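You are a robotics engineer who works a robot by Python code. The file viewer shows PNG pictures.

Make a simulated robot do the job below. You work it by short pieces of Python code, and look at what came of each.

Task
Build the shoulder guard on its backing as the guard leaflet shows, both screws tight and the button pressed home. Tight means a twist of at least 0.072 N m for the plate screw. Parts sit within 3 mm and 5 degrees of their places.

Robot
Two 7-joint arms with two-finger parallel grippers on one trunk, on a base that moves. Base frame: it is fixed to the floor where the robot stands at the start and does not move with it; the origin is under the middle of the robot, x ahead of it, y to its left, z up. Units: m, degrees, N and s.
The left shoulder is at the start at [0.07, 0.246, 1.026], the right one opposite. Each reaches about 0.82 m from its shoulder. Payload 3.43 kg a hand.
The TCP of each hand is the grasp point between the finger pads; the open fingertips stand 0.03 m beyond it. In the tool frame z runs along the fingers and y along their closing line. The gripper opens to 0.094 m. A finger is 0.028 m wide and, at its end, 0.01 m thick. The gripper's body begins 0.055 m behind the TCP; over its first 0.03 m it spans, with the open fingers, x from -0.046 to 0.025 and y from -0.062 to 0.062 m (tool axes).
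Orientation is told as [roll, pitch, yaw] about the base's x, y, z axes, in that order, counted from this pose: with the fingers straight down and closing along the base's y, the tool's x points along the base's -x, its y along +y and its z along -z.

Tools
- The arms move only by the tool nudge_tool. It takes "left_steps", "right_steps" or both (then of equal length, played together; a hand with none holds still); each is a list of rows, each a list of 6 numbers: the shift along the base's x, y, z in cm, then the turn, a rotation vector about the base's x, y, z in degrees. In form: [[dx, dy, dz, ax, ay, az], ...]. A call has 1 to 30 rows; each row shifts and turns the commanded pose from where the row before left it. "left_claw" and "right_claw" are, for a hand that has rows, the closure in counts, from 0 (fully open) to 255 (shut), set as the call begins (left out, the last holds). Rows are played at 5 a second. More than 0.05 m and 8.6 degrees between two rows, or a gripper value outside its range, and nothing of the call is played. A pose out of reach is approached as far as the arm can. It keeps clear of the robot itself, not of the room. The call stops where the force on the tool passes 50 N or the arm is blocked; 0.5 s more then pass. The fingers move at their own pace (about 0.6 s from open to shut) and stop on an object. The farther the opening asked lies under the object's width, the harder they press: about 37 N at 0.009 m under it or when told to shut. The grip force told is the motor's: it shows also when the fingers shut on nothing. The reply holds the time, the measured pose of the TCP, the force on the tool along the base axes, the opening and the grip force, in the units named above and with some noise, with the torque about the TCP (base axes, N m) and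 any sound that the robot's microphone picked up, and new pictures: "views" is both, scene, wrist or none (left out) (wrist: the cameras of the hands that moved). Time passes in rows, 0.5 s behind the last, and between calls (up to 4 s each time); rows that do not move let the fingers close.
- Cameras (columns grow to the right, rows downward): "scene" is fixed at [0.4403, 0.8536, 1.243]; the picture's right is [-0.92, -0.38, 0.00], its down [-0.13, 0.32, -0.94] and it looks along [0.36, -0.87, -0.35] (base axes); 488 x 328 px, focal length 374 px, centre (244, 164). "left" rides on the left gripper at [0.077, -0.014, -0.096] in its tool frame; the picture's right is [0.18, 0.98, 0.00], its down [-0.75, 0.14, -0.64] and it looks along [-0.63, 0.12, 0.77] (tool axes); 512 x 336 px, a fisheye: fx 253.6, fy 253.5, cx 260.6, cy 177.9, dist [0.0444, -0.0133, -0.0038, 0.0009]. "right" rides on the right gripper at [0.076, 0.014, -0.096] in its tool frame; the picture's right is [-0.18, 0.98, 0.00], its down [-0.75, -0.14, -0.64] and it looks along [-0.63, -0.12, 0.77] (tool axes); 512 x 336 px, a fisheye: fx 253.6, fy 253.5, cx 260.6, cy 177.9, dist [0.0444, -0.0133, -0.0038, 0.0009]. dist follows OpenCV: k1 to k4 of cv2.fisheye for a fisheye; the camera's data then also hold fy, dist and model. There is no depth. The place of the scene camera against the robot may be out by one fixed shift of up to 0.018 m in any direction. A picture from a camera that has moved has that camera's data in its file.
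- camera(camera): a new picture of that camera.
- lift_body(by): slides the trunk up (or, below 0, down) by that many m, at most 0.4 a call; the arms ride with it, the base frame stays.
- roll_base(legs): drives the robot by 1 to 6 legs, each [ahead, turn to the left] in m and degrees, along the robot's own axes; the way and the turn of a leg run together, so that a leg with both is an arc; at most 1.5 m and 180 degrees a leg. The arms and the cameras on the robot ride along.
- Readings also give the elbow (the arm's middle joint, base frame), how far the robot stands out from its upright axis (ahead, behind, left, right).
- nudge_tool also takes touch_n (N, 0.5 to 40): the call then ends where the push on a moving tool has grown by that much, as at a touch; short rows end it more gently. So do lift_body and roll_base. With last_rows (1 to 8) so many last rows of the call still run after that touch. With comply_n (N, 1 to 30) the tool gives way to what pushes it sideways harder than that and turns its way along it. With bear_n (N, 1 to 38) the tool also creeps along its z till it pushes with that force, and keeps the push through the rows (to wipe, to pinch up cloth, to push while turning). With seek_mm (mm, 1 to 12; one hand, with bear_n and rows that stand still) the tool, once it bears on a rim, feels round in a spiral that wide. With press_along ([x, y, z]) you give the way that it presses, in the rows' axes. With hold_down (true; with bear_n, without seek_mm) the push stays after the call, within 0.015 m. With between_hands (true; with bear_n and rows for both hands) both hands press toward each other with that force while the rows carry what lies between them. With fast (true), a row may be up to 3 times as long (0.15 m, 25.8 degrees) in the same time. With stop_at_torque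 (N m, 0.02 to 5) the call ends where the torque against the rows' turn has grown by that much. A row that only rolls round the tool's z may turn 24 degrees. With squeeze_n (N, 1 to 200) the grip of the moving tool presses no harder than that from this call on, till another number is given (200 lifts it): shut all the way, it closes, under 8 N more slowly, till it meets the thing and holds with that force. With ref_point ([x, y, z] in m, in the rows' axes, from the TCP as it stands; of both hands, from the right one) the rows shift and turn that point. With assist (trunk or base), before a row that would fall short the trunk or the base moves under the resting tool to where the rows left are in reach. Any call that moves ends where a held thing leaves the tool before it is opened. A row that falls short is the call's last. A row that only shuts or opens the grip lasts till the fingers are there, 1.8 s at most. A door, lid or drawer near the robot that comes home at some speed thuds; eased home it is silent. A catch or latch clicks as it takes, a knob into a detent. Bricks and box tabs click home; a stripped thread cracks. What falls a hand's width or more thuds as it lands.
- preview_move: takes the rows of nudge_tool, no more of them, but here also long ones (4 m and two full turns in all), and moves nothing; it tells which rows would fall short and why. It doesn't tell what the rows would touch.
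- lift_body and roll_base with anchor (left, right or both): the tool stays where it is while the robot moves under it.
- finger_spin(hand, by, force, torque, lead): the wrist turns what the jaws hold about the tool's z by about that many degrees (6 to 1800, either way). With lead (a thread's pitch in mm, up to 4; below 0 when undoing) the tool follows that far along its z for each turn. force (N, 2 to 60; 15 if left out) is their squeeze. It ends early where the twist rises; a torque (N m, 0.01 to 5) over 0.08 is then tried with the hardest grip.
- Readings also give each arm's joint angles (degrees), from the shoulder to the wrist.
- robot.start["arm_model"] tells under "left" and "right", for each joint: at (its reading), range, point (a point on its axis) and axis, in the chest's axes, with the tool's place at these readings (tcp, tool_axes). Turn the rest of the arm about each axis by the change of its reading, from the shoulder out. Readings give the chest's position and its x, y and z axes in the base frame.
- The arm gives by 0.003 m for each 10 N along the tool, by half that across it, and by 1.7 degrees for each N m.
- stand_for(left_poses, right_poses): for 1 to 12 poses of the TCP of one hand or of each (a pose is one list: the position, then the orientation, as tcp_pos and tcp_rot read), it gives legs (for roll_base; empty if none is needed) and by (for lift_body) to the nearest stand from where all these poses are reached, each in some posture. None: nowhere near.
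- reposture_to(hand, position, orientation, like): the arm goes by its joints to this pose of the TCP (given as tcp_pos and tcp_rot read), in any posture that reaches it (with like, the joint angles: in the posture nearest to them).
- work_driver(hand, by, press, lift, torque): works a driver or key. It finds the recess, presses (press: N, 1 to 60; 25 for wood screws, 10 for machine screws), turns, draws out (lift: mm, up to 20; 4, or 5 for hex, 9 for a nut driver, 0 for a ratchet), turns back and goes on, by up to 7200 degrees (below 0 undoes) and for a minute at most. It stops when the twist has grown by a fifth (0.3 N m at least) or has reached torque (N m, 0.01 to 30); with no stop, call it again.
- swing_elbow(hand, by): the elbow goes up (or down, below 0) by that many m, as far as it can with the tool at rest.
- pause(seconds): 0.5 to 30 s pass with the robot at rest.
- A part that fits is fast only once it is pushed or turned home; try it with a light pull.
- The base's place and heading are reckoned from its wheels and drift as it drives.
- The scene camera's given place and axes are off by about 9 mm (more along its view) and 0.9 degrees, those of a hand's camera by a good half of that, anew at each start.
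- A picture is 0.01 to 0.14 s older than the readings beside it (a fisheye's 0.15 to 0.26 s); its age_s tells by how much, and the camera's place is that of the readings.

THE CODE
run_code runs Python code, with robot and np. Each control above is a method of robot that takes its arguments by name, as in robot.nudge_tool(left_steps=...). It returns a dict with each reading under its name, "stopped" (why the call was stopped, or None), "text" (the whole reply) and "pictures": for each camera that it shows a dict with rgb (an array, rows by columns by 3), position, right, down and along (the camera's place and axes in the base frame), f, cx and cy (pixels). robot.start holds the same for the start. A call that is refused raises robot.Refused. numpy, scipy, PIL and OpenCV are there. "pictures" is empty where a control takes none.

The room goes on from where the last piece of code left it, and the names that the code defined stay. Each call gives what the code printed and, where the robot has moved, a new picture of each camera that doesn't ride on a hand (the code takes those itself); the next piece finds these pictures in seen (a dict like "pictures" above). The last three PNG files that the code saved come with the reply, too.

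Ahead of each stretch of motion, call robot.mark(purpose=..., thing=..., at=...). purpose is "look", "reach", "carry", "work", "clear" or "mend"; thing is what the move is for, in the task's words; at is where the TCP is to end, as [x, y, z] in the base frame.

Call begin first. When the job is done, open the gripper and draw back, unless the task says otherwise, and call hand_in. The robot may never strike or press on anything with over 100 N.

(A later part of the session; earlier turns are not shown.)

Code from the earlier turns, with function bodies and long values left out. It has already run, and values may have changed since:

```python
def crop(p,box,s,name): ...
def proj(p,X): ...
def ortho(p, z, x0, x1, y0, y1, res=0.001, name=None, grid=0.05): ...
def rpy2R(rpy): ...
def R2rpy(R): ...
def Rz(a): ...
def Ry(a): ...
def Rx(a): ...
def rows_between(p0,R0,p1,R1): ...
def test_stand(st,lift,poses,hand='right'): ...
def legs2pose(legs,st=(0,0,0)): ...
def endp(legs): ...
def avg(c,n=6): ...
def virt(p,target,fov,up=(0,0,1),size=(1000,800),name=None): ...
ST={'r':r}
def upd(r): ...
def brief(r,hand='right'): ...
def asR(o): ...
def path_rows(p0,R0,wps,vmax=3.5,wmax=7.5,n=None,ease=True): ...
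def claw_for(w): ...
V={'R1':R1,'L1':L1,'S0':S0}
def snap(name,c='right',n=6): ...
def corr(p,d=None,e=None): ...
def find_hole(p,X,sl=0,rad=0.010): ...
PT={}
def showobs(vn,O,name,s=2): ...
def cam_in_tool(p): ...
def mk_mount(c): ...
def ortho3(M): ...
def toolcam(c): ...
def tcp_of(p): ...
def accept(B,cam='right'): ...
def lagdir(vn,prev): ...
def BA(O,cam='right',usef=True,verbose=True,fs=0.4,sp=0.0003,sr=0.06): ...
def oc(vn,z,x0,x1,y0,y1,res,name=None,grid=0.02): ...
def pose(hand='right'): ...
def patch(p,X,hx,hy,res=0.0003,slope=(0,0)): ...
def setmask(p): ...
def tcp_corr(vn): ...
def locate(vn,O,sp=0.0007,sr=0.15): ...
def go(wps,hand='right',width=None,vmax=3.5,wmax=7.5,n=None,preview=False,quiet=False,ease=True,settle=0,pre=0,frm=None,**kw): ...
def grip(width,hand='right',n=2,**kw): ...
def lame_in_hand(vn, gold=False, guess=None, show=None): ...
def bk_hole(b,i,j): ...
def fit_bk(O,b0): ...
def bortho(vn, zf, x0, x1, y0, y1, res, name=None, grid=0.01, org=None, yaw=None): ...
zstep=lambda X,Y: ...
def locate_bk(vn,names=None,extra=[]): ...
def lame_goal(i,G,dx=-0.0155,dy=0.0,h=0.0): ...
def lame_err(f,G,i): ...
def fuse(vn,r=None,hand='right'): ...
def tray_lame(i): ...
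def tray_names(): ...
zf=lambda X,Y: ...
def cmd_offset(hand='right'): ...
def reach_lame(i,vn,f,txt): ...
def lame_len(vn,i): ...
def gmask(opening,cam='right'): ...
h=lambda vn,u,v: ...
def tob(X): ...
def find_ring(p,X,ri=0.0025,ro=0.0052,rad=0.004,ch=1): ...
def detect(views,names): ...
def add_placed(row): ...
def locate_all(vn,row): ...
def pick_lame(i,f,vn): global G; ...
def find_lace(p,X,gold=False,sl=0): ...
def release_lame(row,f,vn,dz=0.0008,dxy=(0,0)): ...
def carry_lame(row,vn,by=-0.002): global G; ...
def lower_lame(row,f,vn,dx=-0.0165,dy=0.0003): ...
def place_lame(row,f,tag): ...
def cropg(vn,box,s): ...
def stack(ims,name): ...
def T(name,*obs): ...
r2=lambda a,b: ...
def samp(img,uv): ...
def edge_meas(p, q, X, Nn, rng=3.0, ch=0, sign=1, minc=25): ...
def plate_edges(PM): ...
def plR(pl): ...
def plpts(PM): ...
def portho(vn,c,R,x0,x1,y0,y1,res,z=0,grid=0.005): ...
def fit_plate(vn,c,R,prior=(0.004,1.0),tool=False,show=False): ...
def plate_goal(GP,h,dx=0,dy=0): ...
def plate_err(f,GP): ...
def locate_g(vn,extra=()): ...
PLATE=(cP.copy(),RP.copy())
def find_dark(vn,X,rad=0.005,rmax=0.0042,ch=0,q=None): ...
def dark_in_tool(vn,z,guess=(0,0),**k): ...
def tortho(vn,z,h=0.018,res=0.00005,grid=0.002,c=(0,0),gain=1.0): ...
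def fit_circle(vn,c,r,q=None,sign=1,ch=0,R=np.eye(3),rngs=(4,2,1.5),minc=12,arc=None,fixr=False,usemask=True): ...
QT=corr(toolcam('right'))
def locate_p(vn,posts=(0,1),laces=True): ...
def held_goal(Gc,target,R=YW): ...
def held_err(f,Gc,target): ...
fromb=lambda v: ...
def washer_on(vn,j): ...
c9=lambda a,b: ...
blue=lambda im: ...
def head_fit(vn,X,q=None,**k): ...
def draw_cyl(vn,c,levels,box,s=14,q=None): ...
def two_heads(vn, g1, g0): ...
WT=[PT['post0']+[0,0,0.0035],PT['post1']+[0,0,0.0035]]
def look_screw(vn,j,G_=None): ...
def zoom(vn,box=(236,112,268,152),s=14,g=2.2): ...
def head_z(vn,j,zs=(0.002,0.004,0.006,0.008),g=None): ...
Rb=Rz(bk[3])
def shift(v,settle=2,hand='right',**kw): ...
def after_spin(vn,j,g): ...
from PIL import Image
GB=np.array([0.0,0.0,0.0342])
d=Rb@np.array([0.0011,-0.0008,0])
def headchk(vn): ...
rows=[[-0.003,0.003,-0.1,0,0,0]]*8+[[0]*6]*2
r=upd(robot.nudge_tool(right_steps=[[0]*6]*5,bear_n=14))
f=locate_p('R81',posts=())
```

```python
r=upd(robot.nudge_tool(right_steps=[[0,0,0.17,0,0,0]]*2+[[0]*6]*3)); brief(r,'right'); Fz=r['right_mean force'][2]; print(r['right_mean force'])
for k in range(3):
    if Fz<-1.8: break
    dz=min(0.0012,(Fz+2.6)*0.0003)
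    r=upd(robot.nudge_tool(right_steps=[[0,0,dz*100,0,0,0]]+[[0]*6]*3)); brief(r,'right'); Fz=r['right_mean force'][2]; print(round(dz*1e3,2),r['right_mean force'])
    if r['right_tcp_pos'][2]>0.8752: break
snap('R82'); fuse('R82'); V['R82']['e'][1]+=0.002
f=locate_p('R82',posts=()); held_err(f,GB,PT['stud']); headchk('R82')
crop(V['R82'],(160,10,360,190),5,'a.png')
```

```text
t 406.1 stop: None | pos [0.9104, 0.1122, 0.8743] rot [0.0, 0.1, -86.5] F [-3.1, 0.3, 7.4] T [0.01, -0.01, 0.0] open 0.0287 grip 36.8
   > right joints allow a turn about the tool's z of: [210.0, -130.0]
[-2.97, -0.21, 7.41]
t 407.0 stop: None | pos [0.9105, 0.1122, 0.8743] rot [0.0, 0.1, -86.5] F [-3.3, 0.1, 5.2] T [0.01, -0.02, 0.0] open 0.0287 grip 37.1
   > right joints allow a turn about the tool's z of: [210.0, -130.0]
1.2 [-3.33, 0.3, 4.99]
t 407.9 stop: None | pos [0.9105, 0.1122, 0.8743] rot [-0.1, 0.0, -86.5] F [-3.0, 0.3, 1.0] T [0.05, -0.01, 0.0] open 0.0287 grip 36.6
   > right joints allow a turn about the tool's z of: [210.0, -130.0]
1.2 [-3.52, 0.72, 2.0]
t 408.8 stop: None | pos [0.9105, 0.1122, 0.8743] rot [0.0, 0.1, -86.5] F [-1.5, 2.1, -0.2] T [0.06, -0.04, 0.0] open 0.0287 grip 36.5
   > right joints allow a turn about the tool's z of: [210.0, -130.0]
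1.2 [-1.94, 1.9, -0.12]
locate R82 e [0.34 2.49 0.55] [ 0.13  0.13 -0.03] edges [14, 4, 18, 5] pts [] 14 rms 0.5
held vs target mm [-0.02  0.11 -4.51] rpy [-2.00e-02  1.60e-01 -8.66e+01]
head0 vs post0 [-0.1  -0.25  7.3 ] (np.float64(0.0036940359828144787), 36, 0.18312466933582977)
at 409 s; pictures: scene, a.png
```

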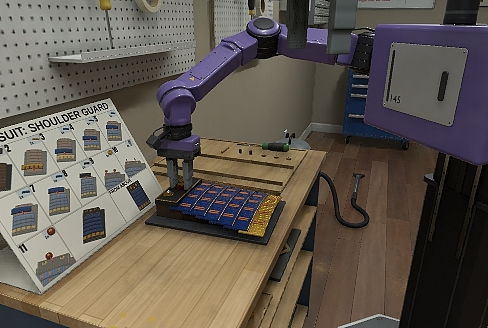

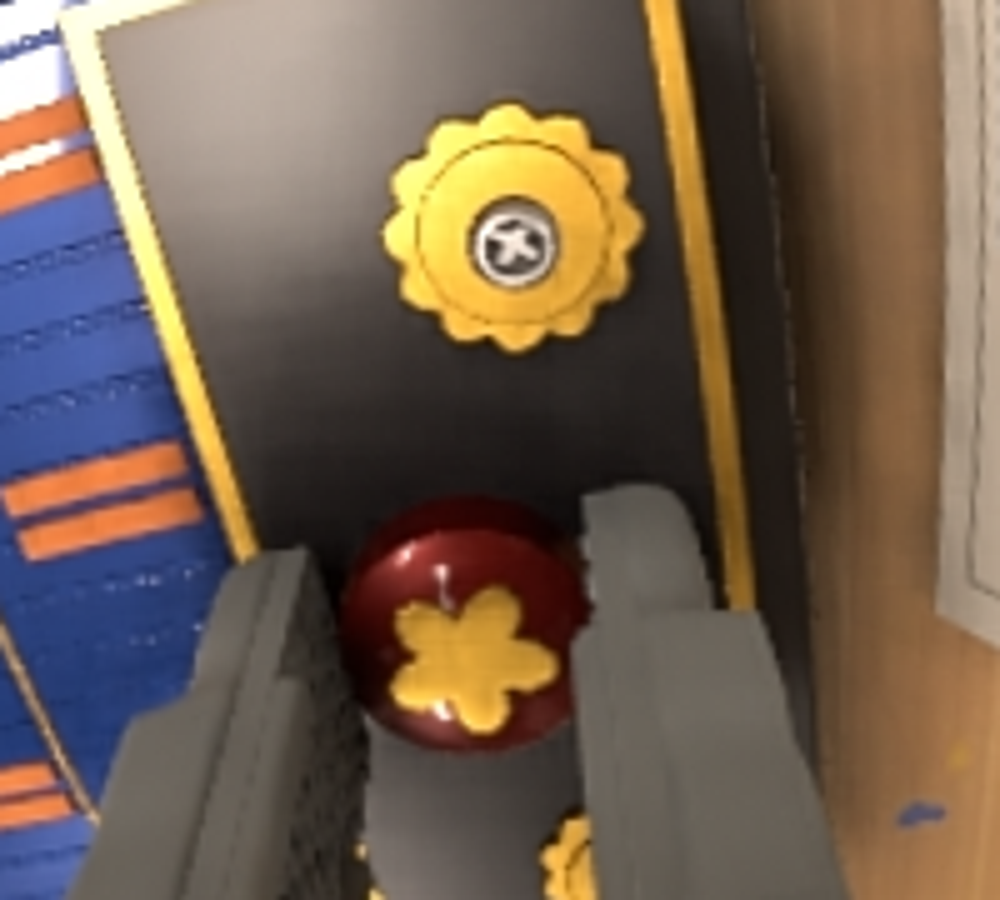

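```python
r=upd(robot.nudge_tool(right_steps=[[0,0,0.11,0,0,0]]+[[0]*6]*3)); brief(r,'right'); print(r['right_mean force'])
snap('R83'); fuse('R83'); V['R83']['e'][1]+=0.002
f=locate_p('R83',posts=()); held_err(f,GB,PT['stud']); headchk('R83')
```

```text
t 409.7 stop: None | pos [0.9105, 0.1122, 0.8743] rot [-0.1, 0.0, -86.5] F [-4.7, 1.1, -2.5] T [0.08, -0.07, 0.01] open 0.0287 grip 36.7
   > right joints allow a turn about the tool's z of: [210.0, -130.0]
[-3.75, 1.68, -1.89]
locate R83 e [0.35 2.44 0.54] [ 0.14  0.14 -0.03] edges [14, 4, 18, 5] pts [] 14 rms 0.5
held vs target mm [-0.01  0.1  -4.56] rpy [ -0.11   0.14 -86.6 ]
head0 vs post0 [-0.1  -0.25  7.3 ] (np.float64(0.003702162081694256), 36, 0.16481935310659532)
at 410 s; pictures: scene
```

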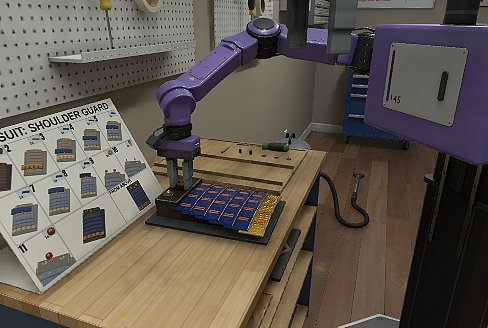

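```python
robot.mark(purpose='clear',thing='red button',at=[0.875,0.085,0.995])
r=grip(0.050,n=2)
p0,R0=pose()
r=go([(p0+[0,0,0.035],R0),(np.array([0.875,0.085,0.995]),R0)],width=0.094,settle=2,vmax=3.0)
snap('R84'); fuse('R84'); V['R84']['e'][1]+=0.002
snap('S_end','scene',n=6)
crop(V['R84'],(0,0,512,336),2,'a.png')
crop(V['S_end'],(130,150,300,260),6,'b.png')
```

```text
t 410.9 stop: None | pos [0.9107, 0.1122, 0.8742] rot [0.0, 0.0, -86.5] F [0.0, 0.3, -0.3] T [0.02, 0.0, 0.0] open 0.0499 grip 0.0
   > right joints allow a turn about the tool's z of: [210.0, -130.0]
t 412.6 stop: None | pos [0.874, 0.0853, 0.9956] rot [0.0, 0.1, -86.5] F [0.4, 0.1, -0.2] T [0.0, -0.01, -0.03] open 0.0936 grip 0.0
   > right joints allow a turn about the tool's z of: [210.0, -130.0]
   cam-pose [0.8761 0.0841 0.9957] [  0.17   0.12 -86.48]
at 413 s; pictures: scene, a.png, b.png
```

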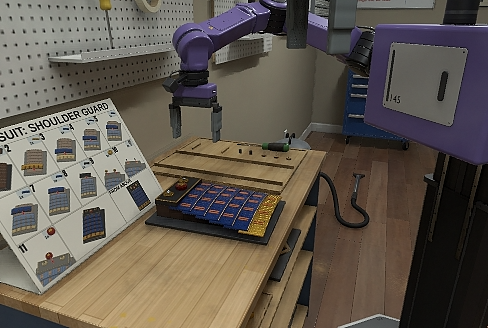

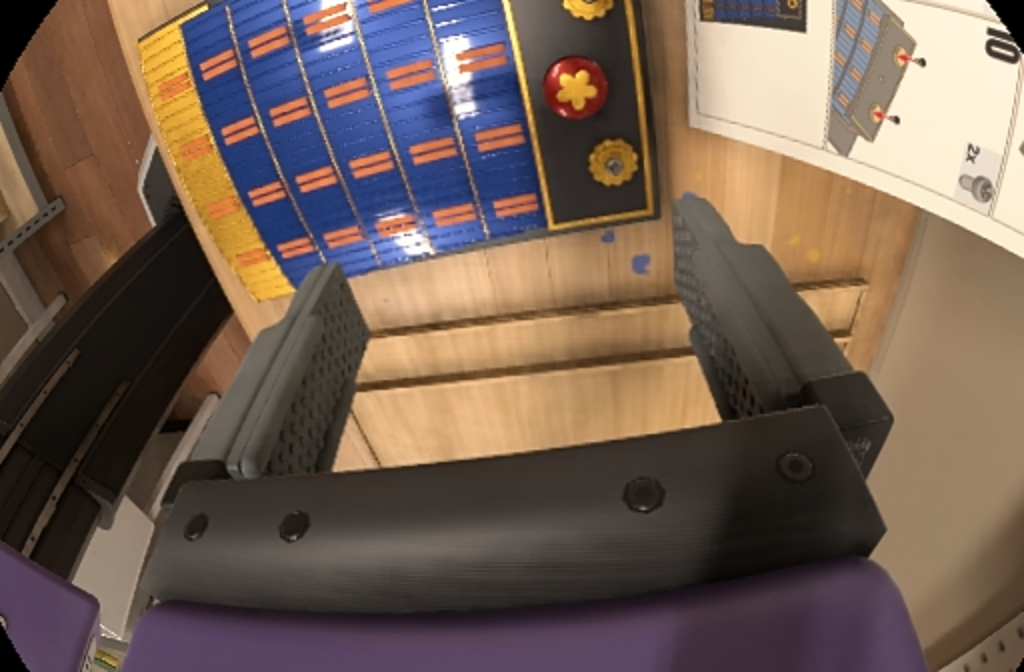

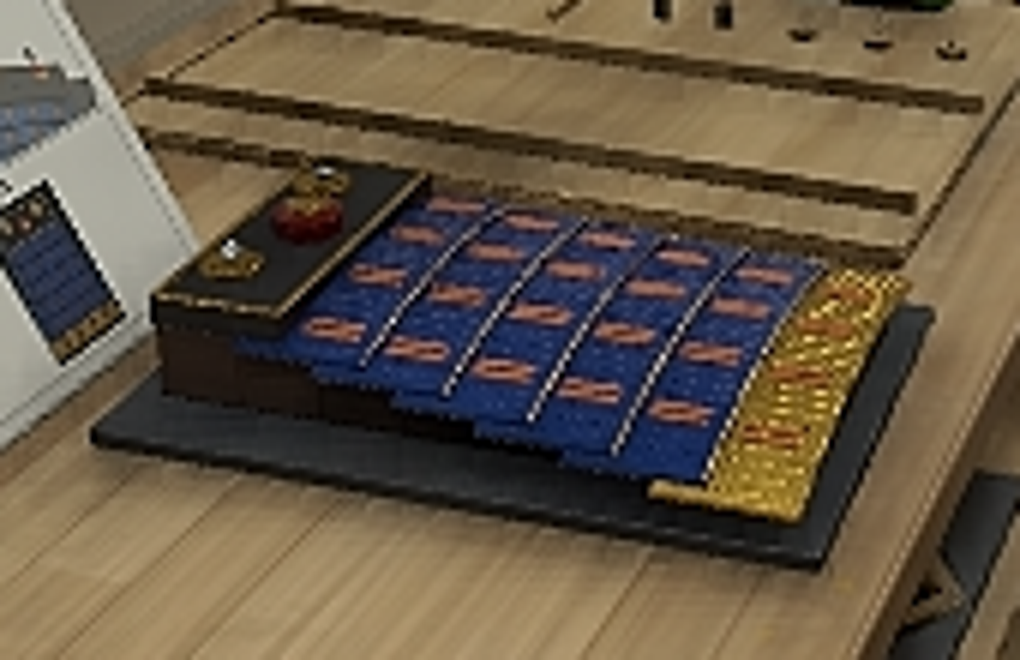

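```python
f=locate_p('R84',posts=())
c=PT['stud'].copy(); c[2]=PLATE[0][2]+0.009
o=fit_circle('R84',c,0.015,sign=-1,ch=0,minc=5,usemask=False,arc=(170,370),rngs=(2.5,1.5,1.5))
print('button',None if o is None else ((tob(o[0])-tob(PT['stud'])).round(2),o[1:]))
O=detect(['R84'],['lace%s%d'%(chr(65+i),j) for i in range(0,6) for j in range(4) if 'lace%s%d'%(chr(65+i),j) in PT])
q=corr(V['R84'])
for o_ in O: print(o_[1],(proj(q,PT[o_[1]])-o_[2]).round(2),end='; ')
im=portho('R84',PLATE[0]*[1,1,0],Rb,-0.045,0.045,-0.075,0.075,0.00015,z=PLATE[0][2]+0.006,grid=0)
Image.fromarray(im).save('a.png')
crop(V['S_end'],(0,90,170,300),5,'b.png')
crop(V['R83'],(340,0,512,200),5,'c.png')
```

```text
locate R84 e [-0.14  3.47  0.43] [ 0.04 -0.1  -0.07] edges [23, 24, 10] pts [] 15 rms 0.39
button (array([ 0.44, -0.01,  3.9 ]), (np.float64(0.014732131548607415), 24, 0.2418117452319773))
laceB0 [-0.08  0.16]; laceB1 [-0.12  0.03]; laceB2 [-0.05 -0.  ]; laceB3 [-0.11 -0.16]; laceC0 [0.08 0.27]; laceC1 [0.02 0.13]; laceC2 [0.13 0.09]; laceC3 [ 0.25 -0.05]; laceD0 [ 0.4  -0.26]; laceD1 [-0.05 -0.13]; laceD2 [-0.1  -0.09]; laceD3 [-0.01 -0.17]; laceE1 [ 0.17 -0.27]; laceE2 [ 0.09 -0.27]; laceE3 [-0.3  -0.27]; laceF1 [-0.13 -0.39]; laceF2 [ 0.09 -0.41]; laceF3 [-0.1 -0.5];
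at 413 s; pictures: a.png, b.png, c.png
```

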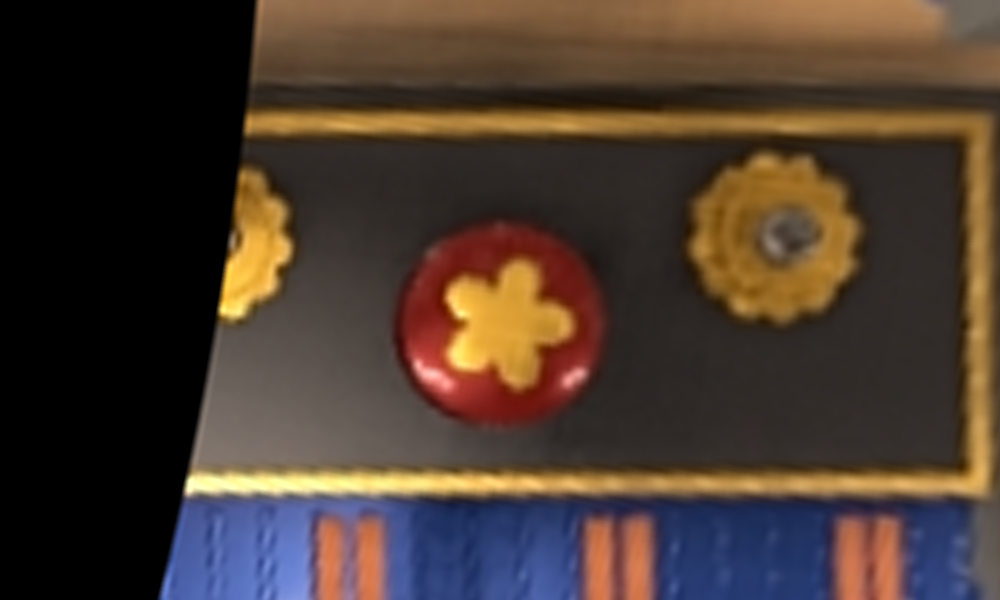

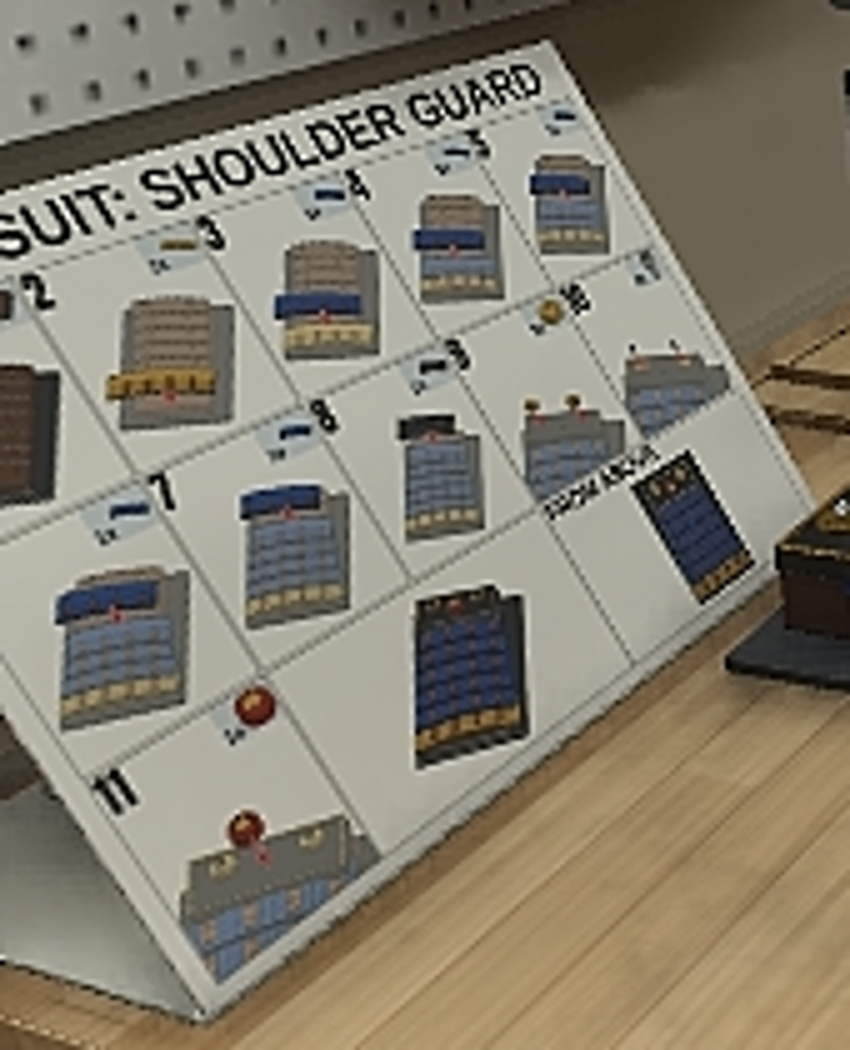

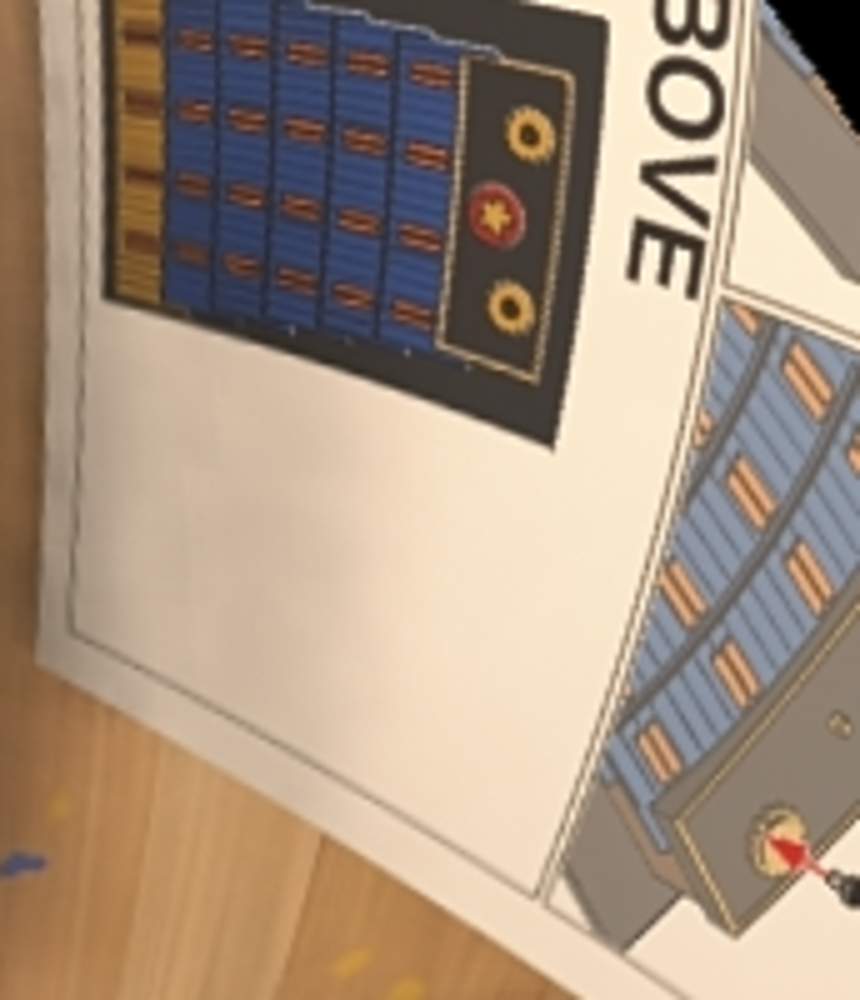

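Request:
hand_in()

```text
Handed in.
```

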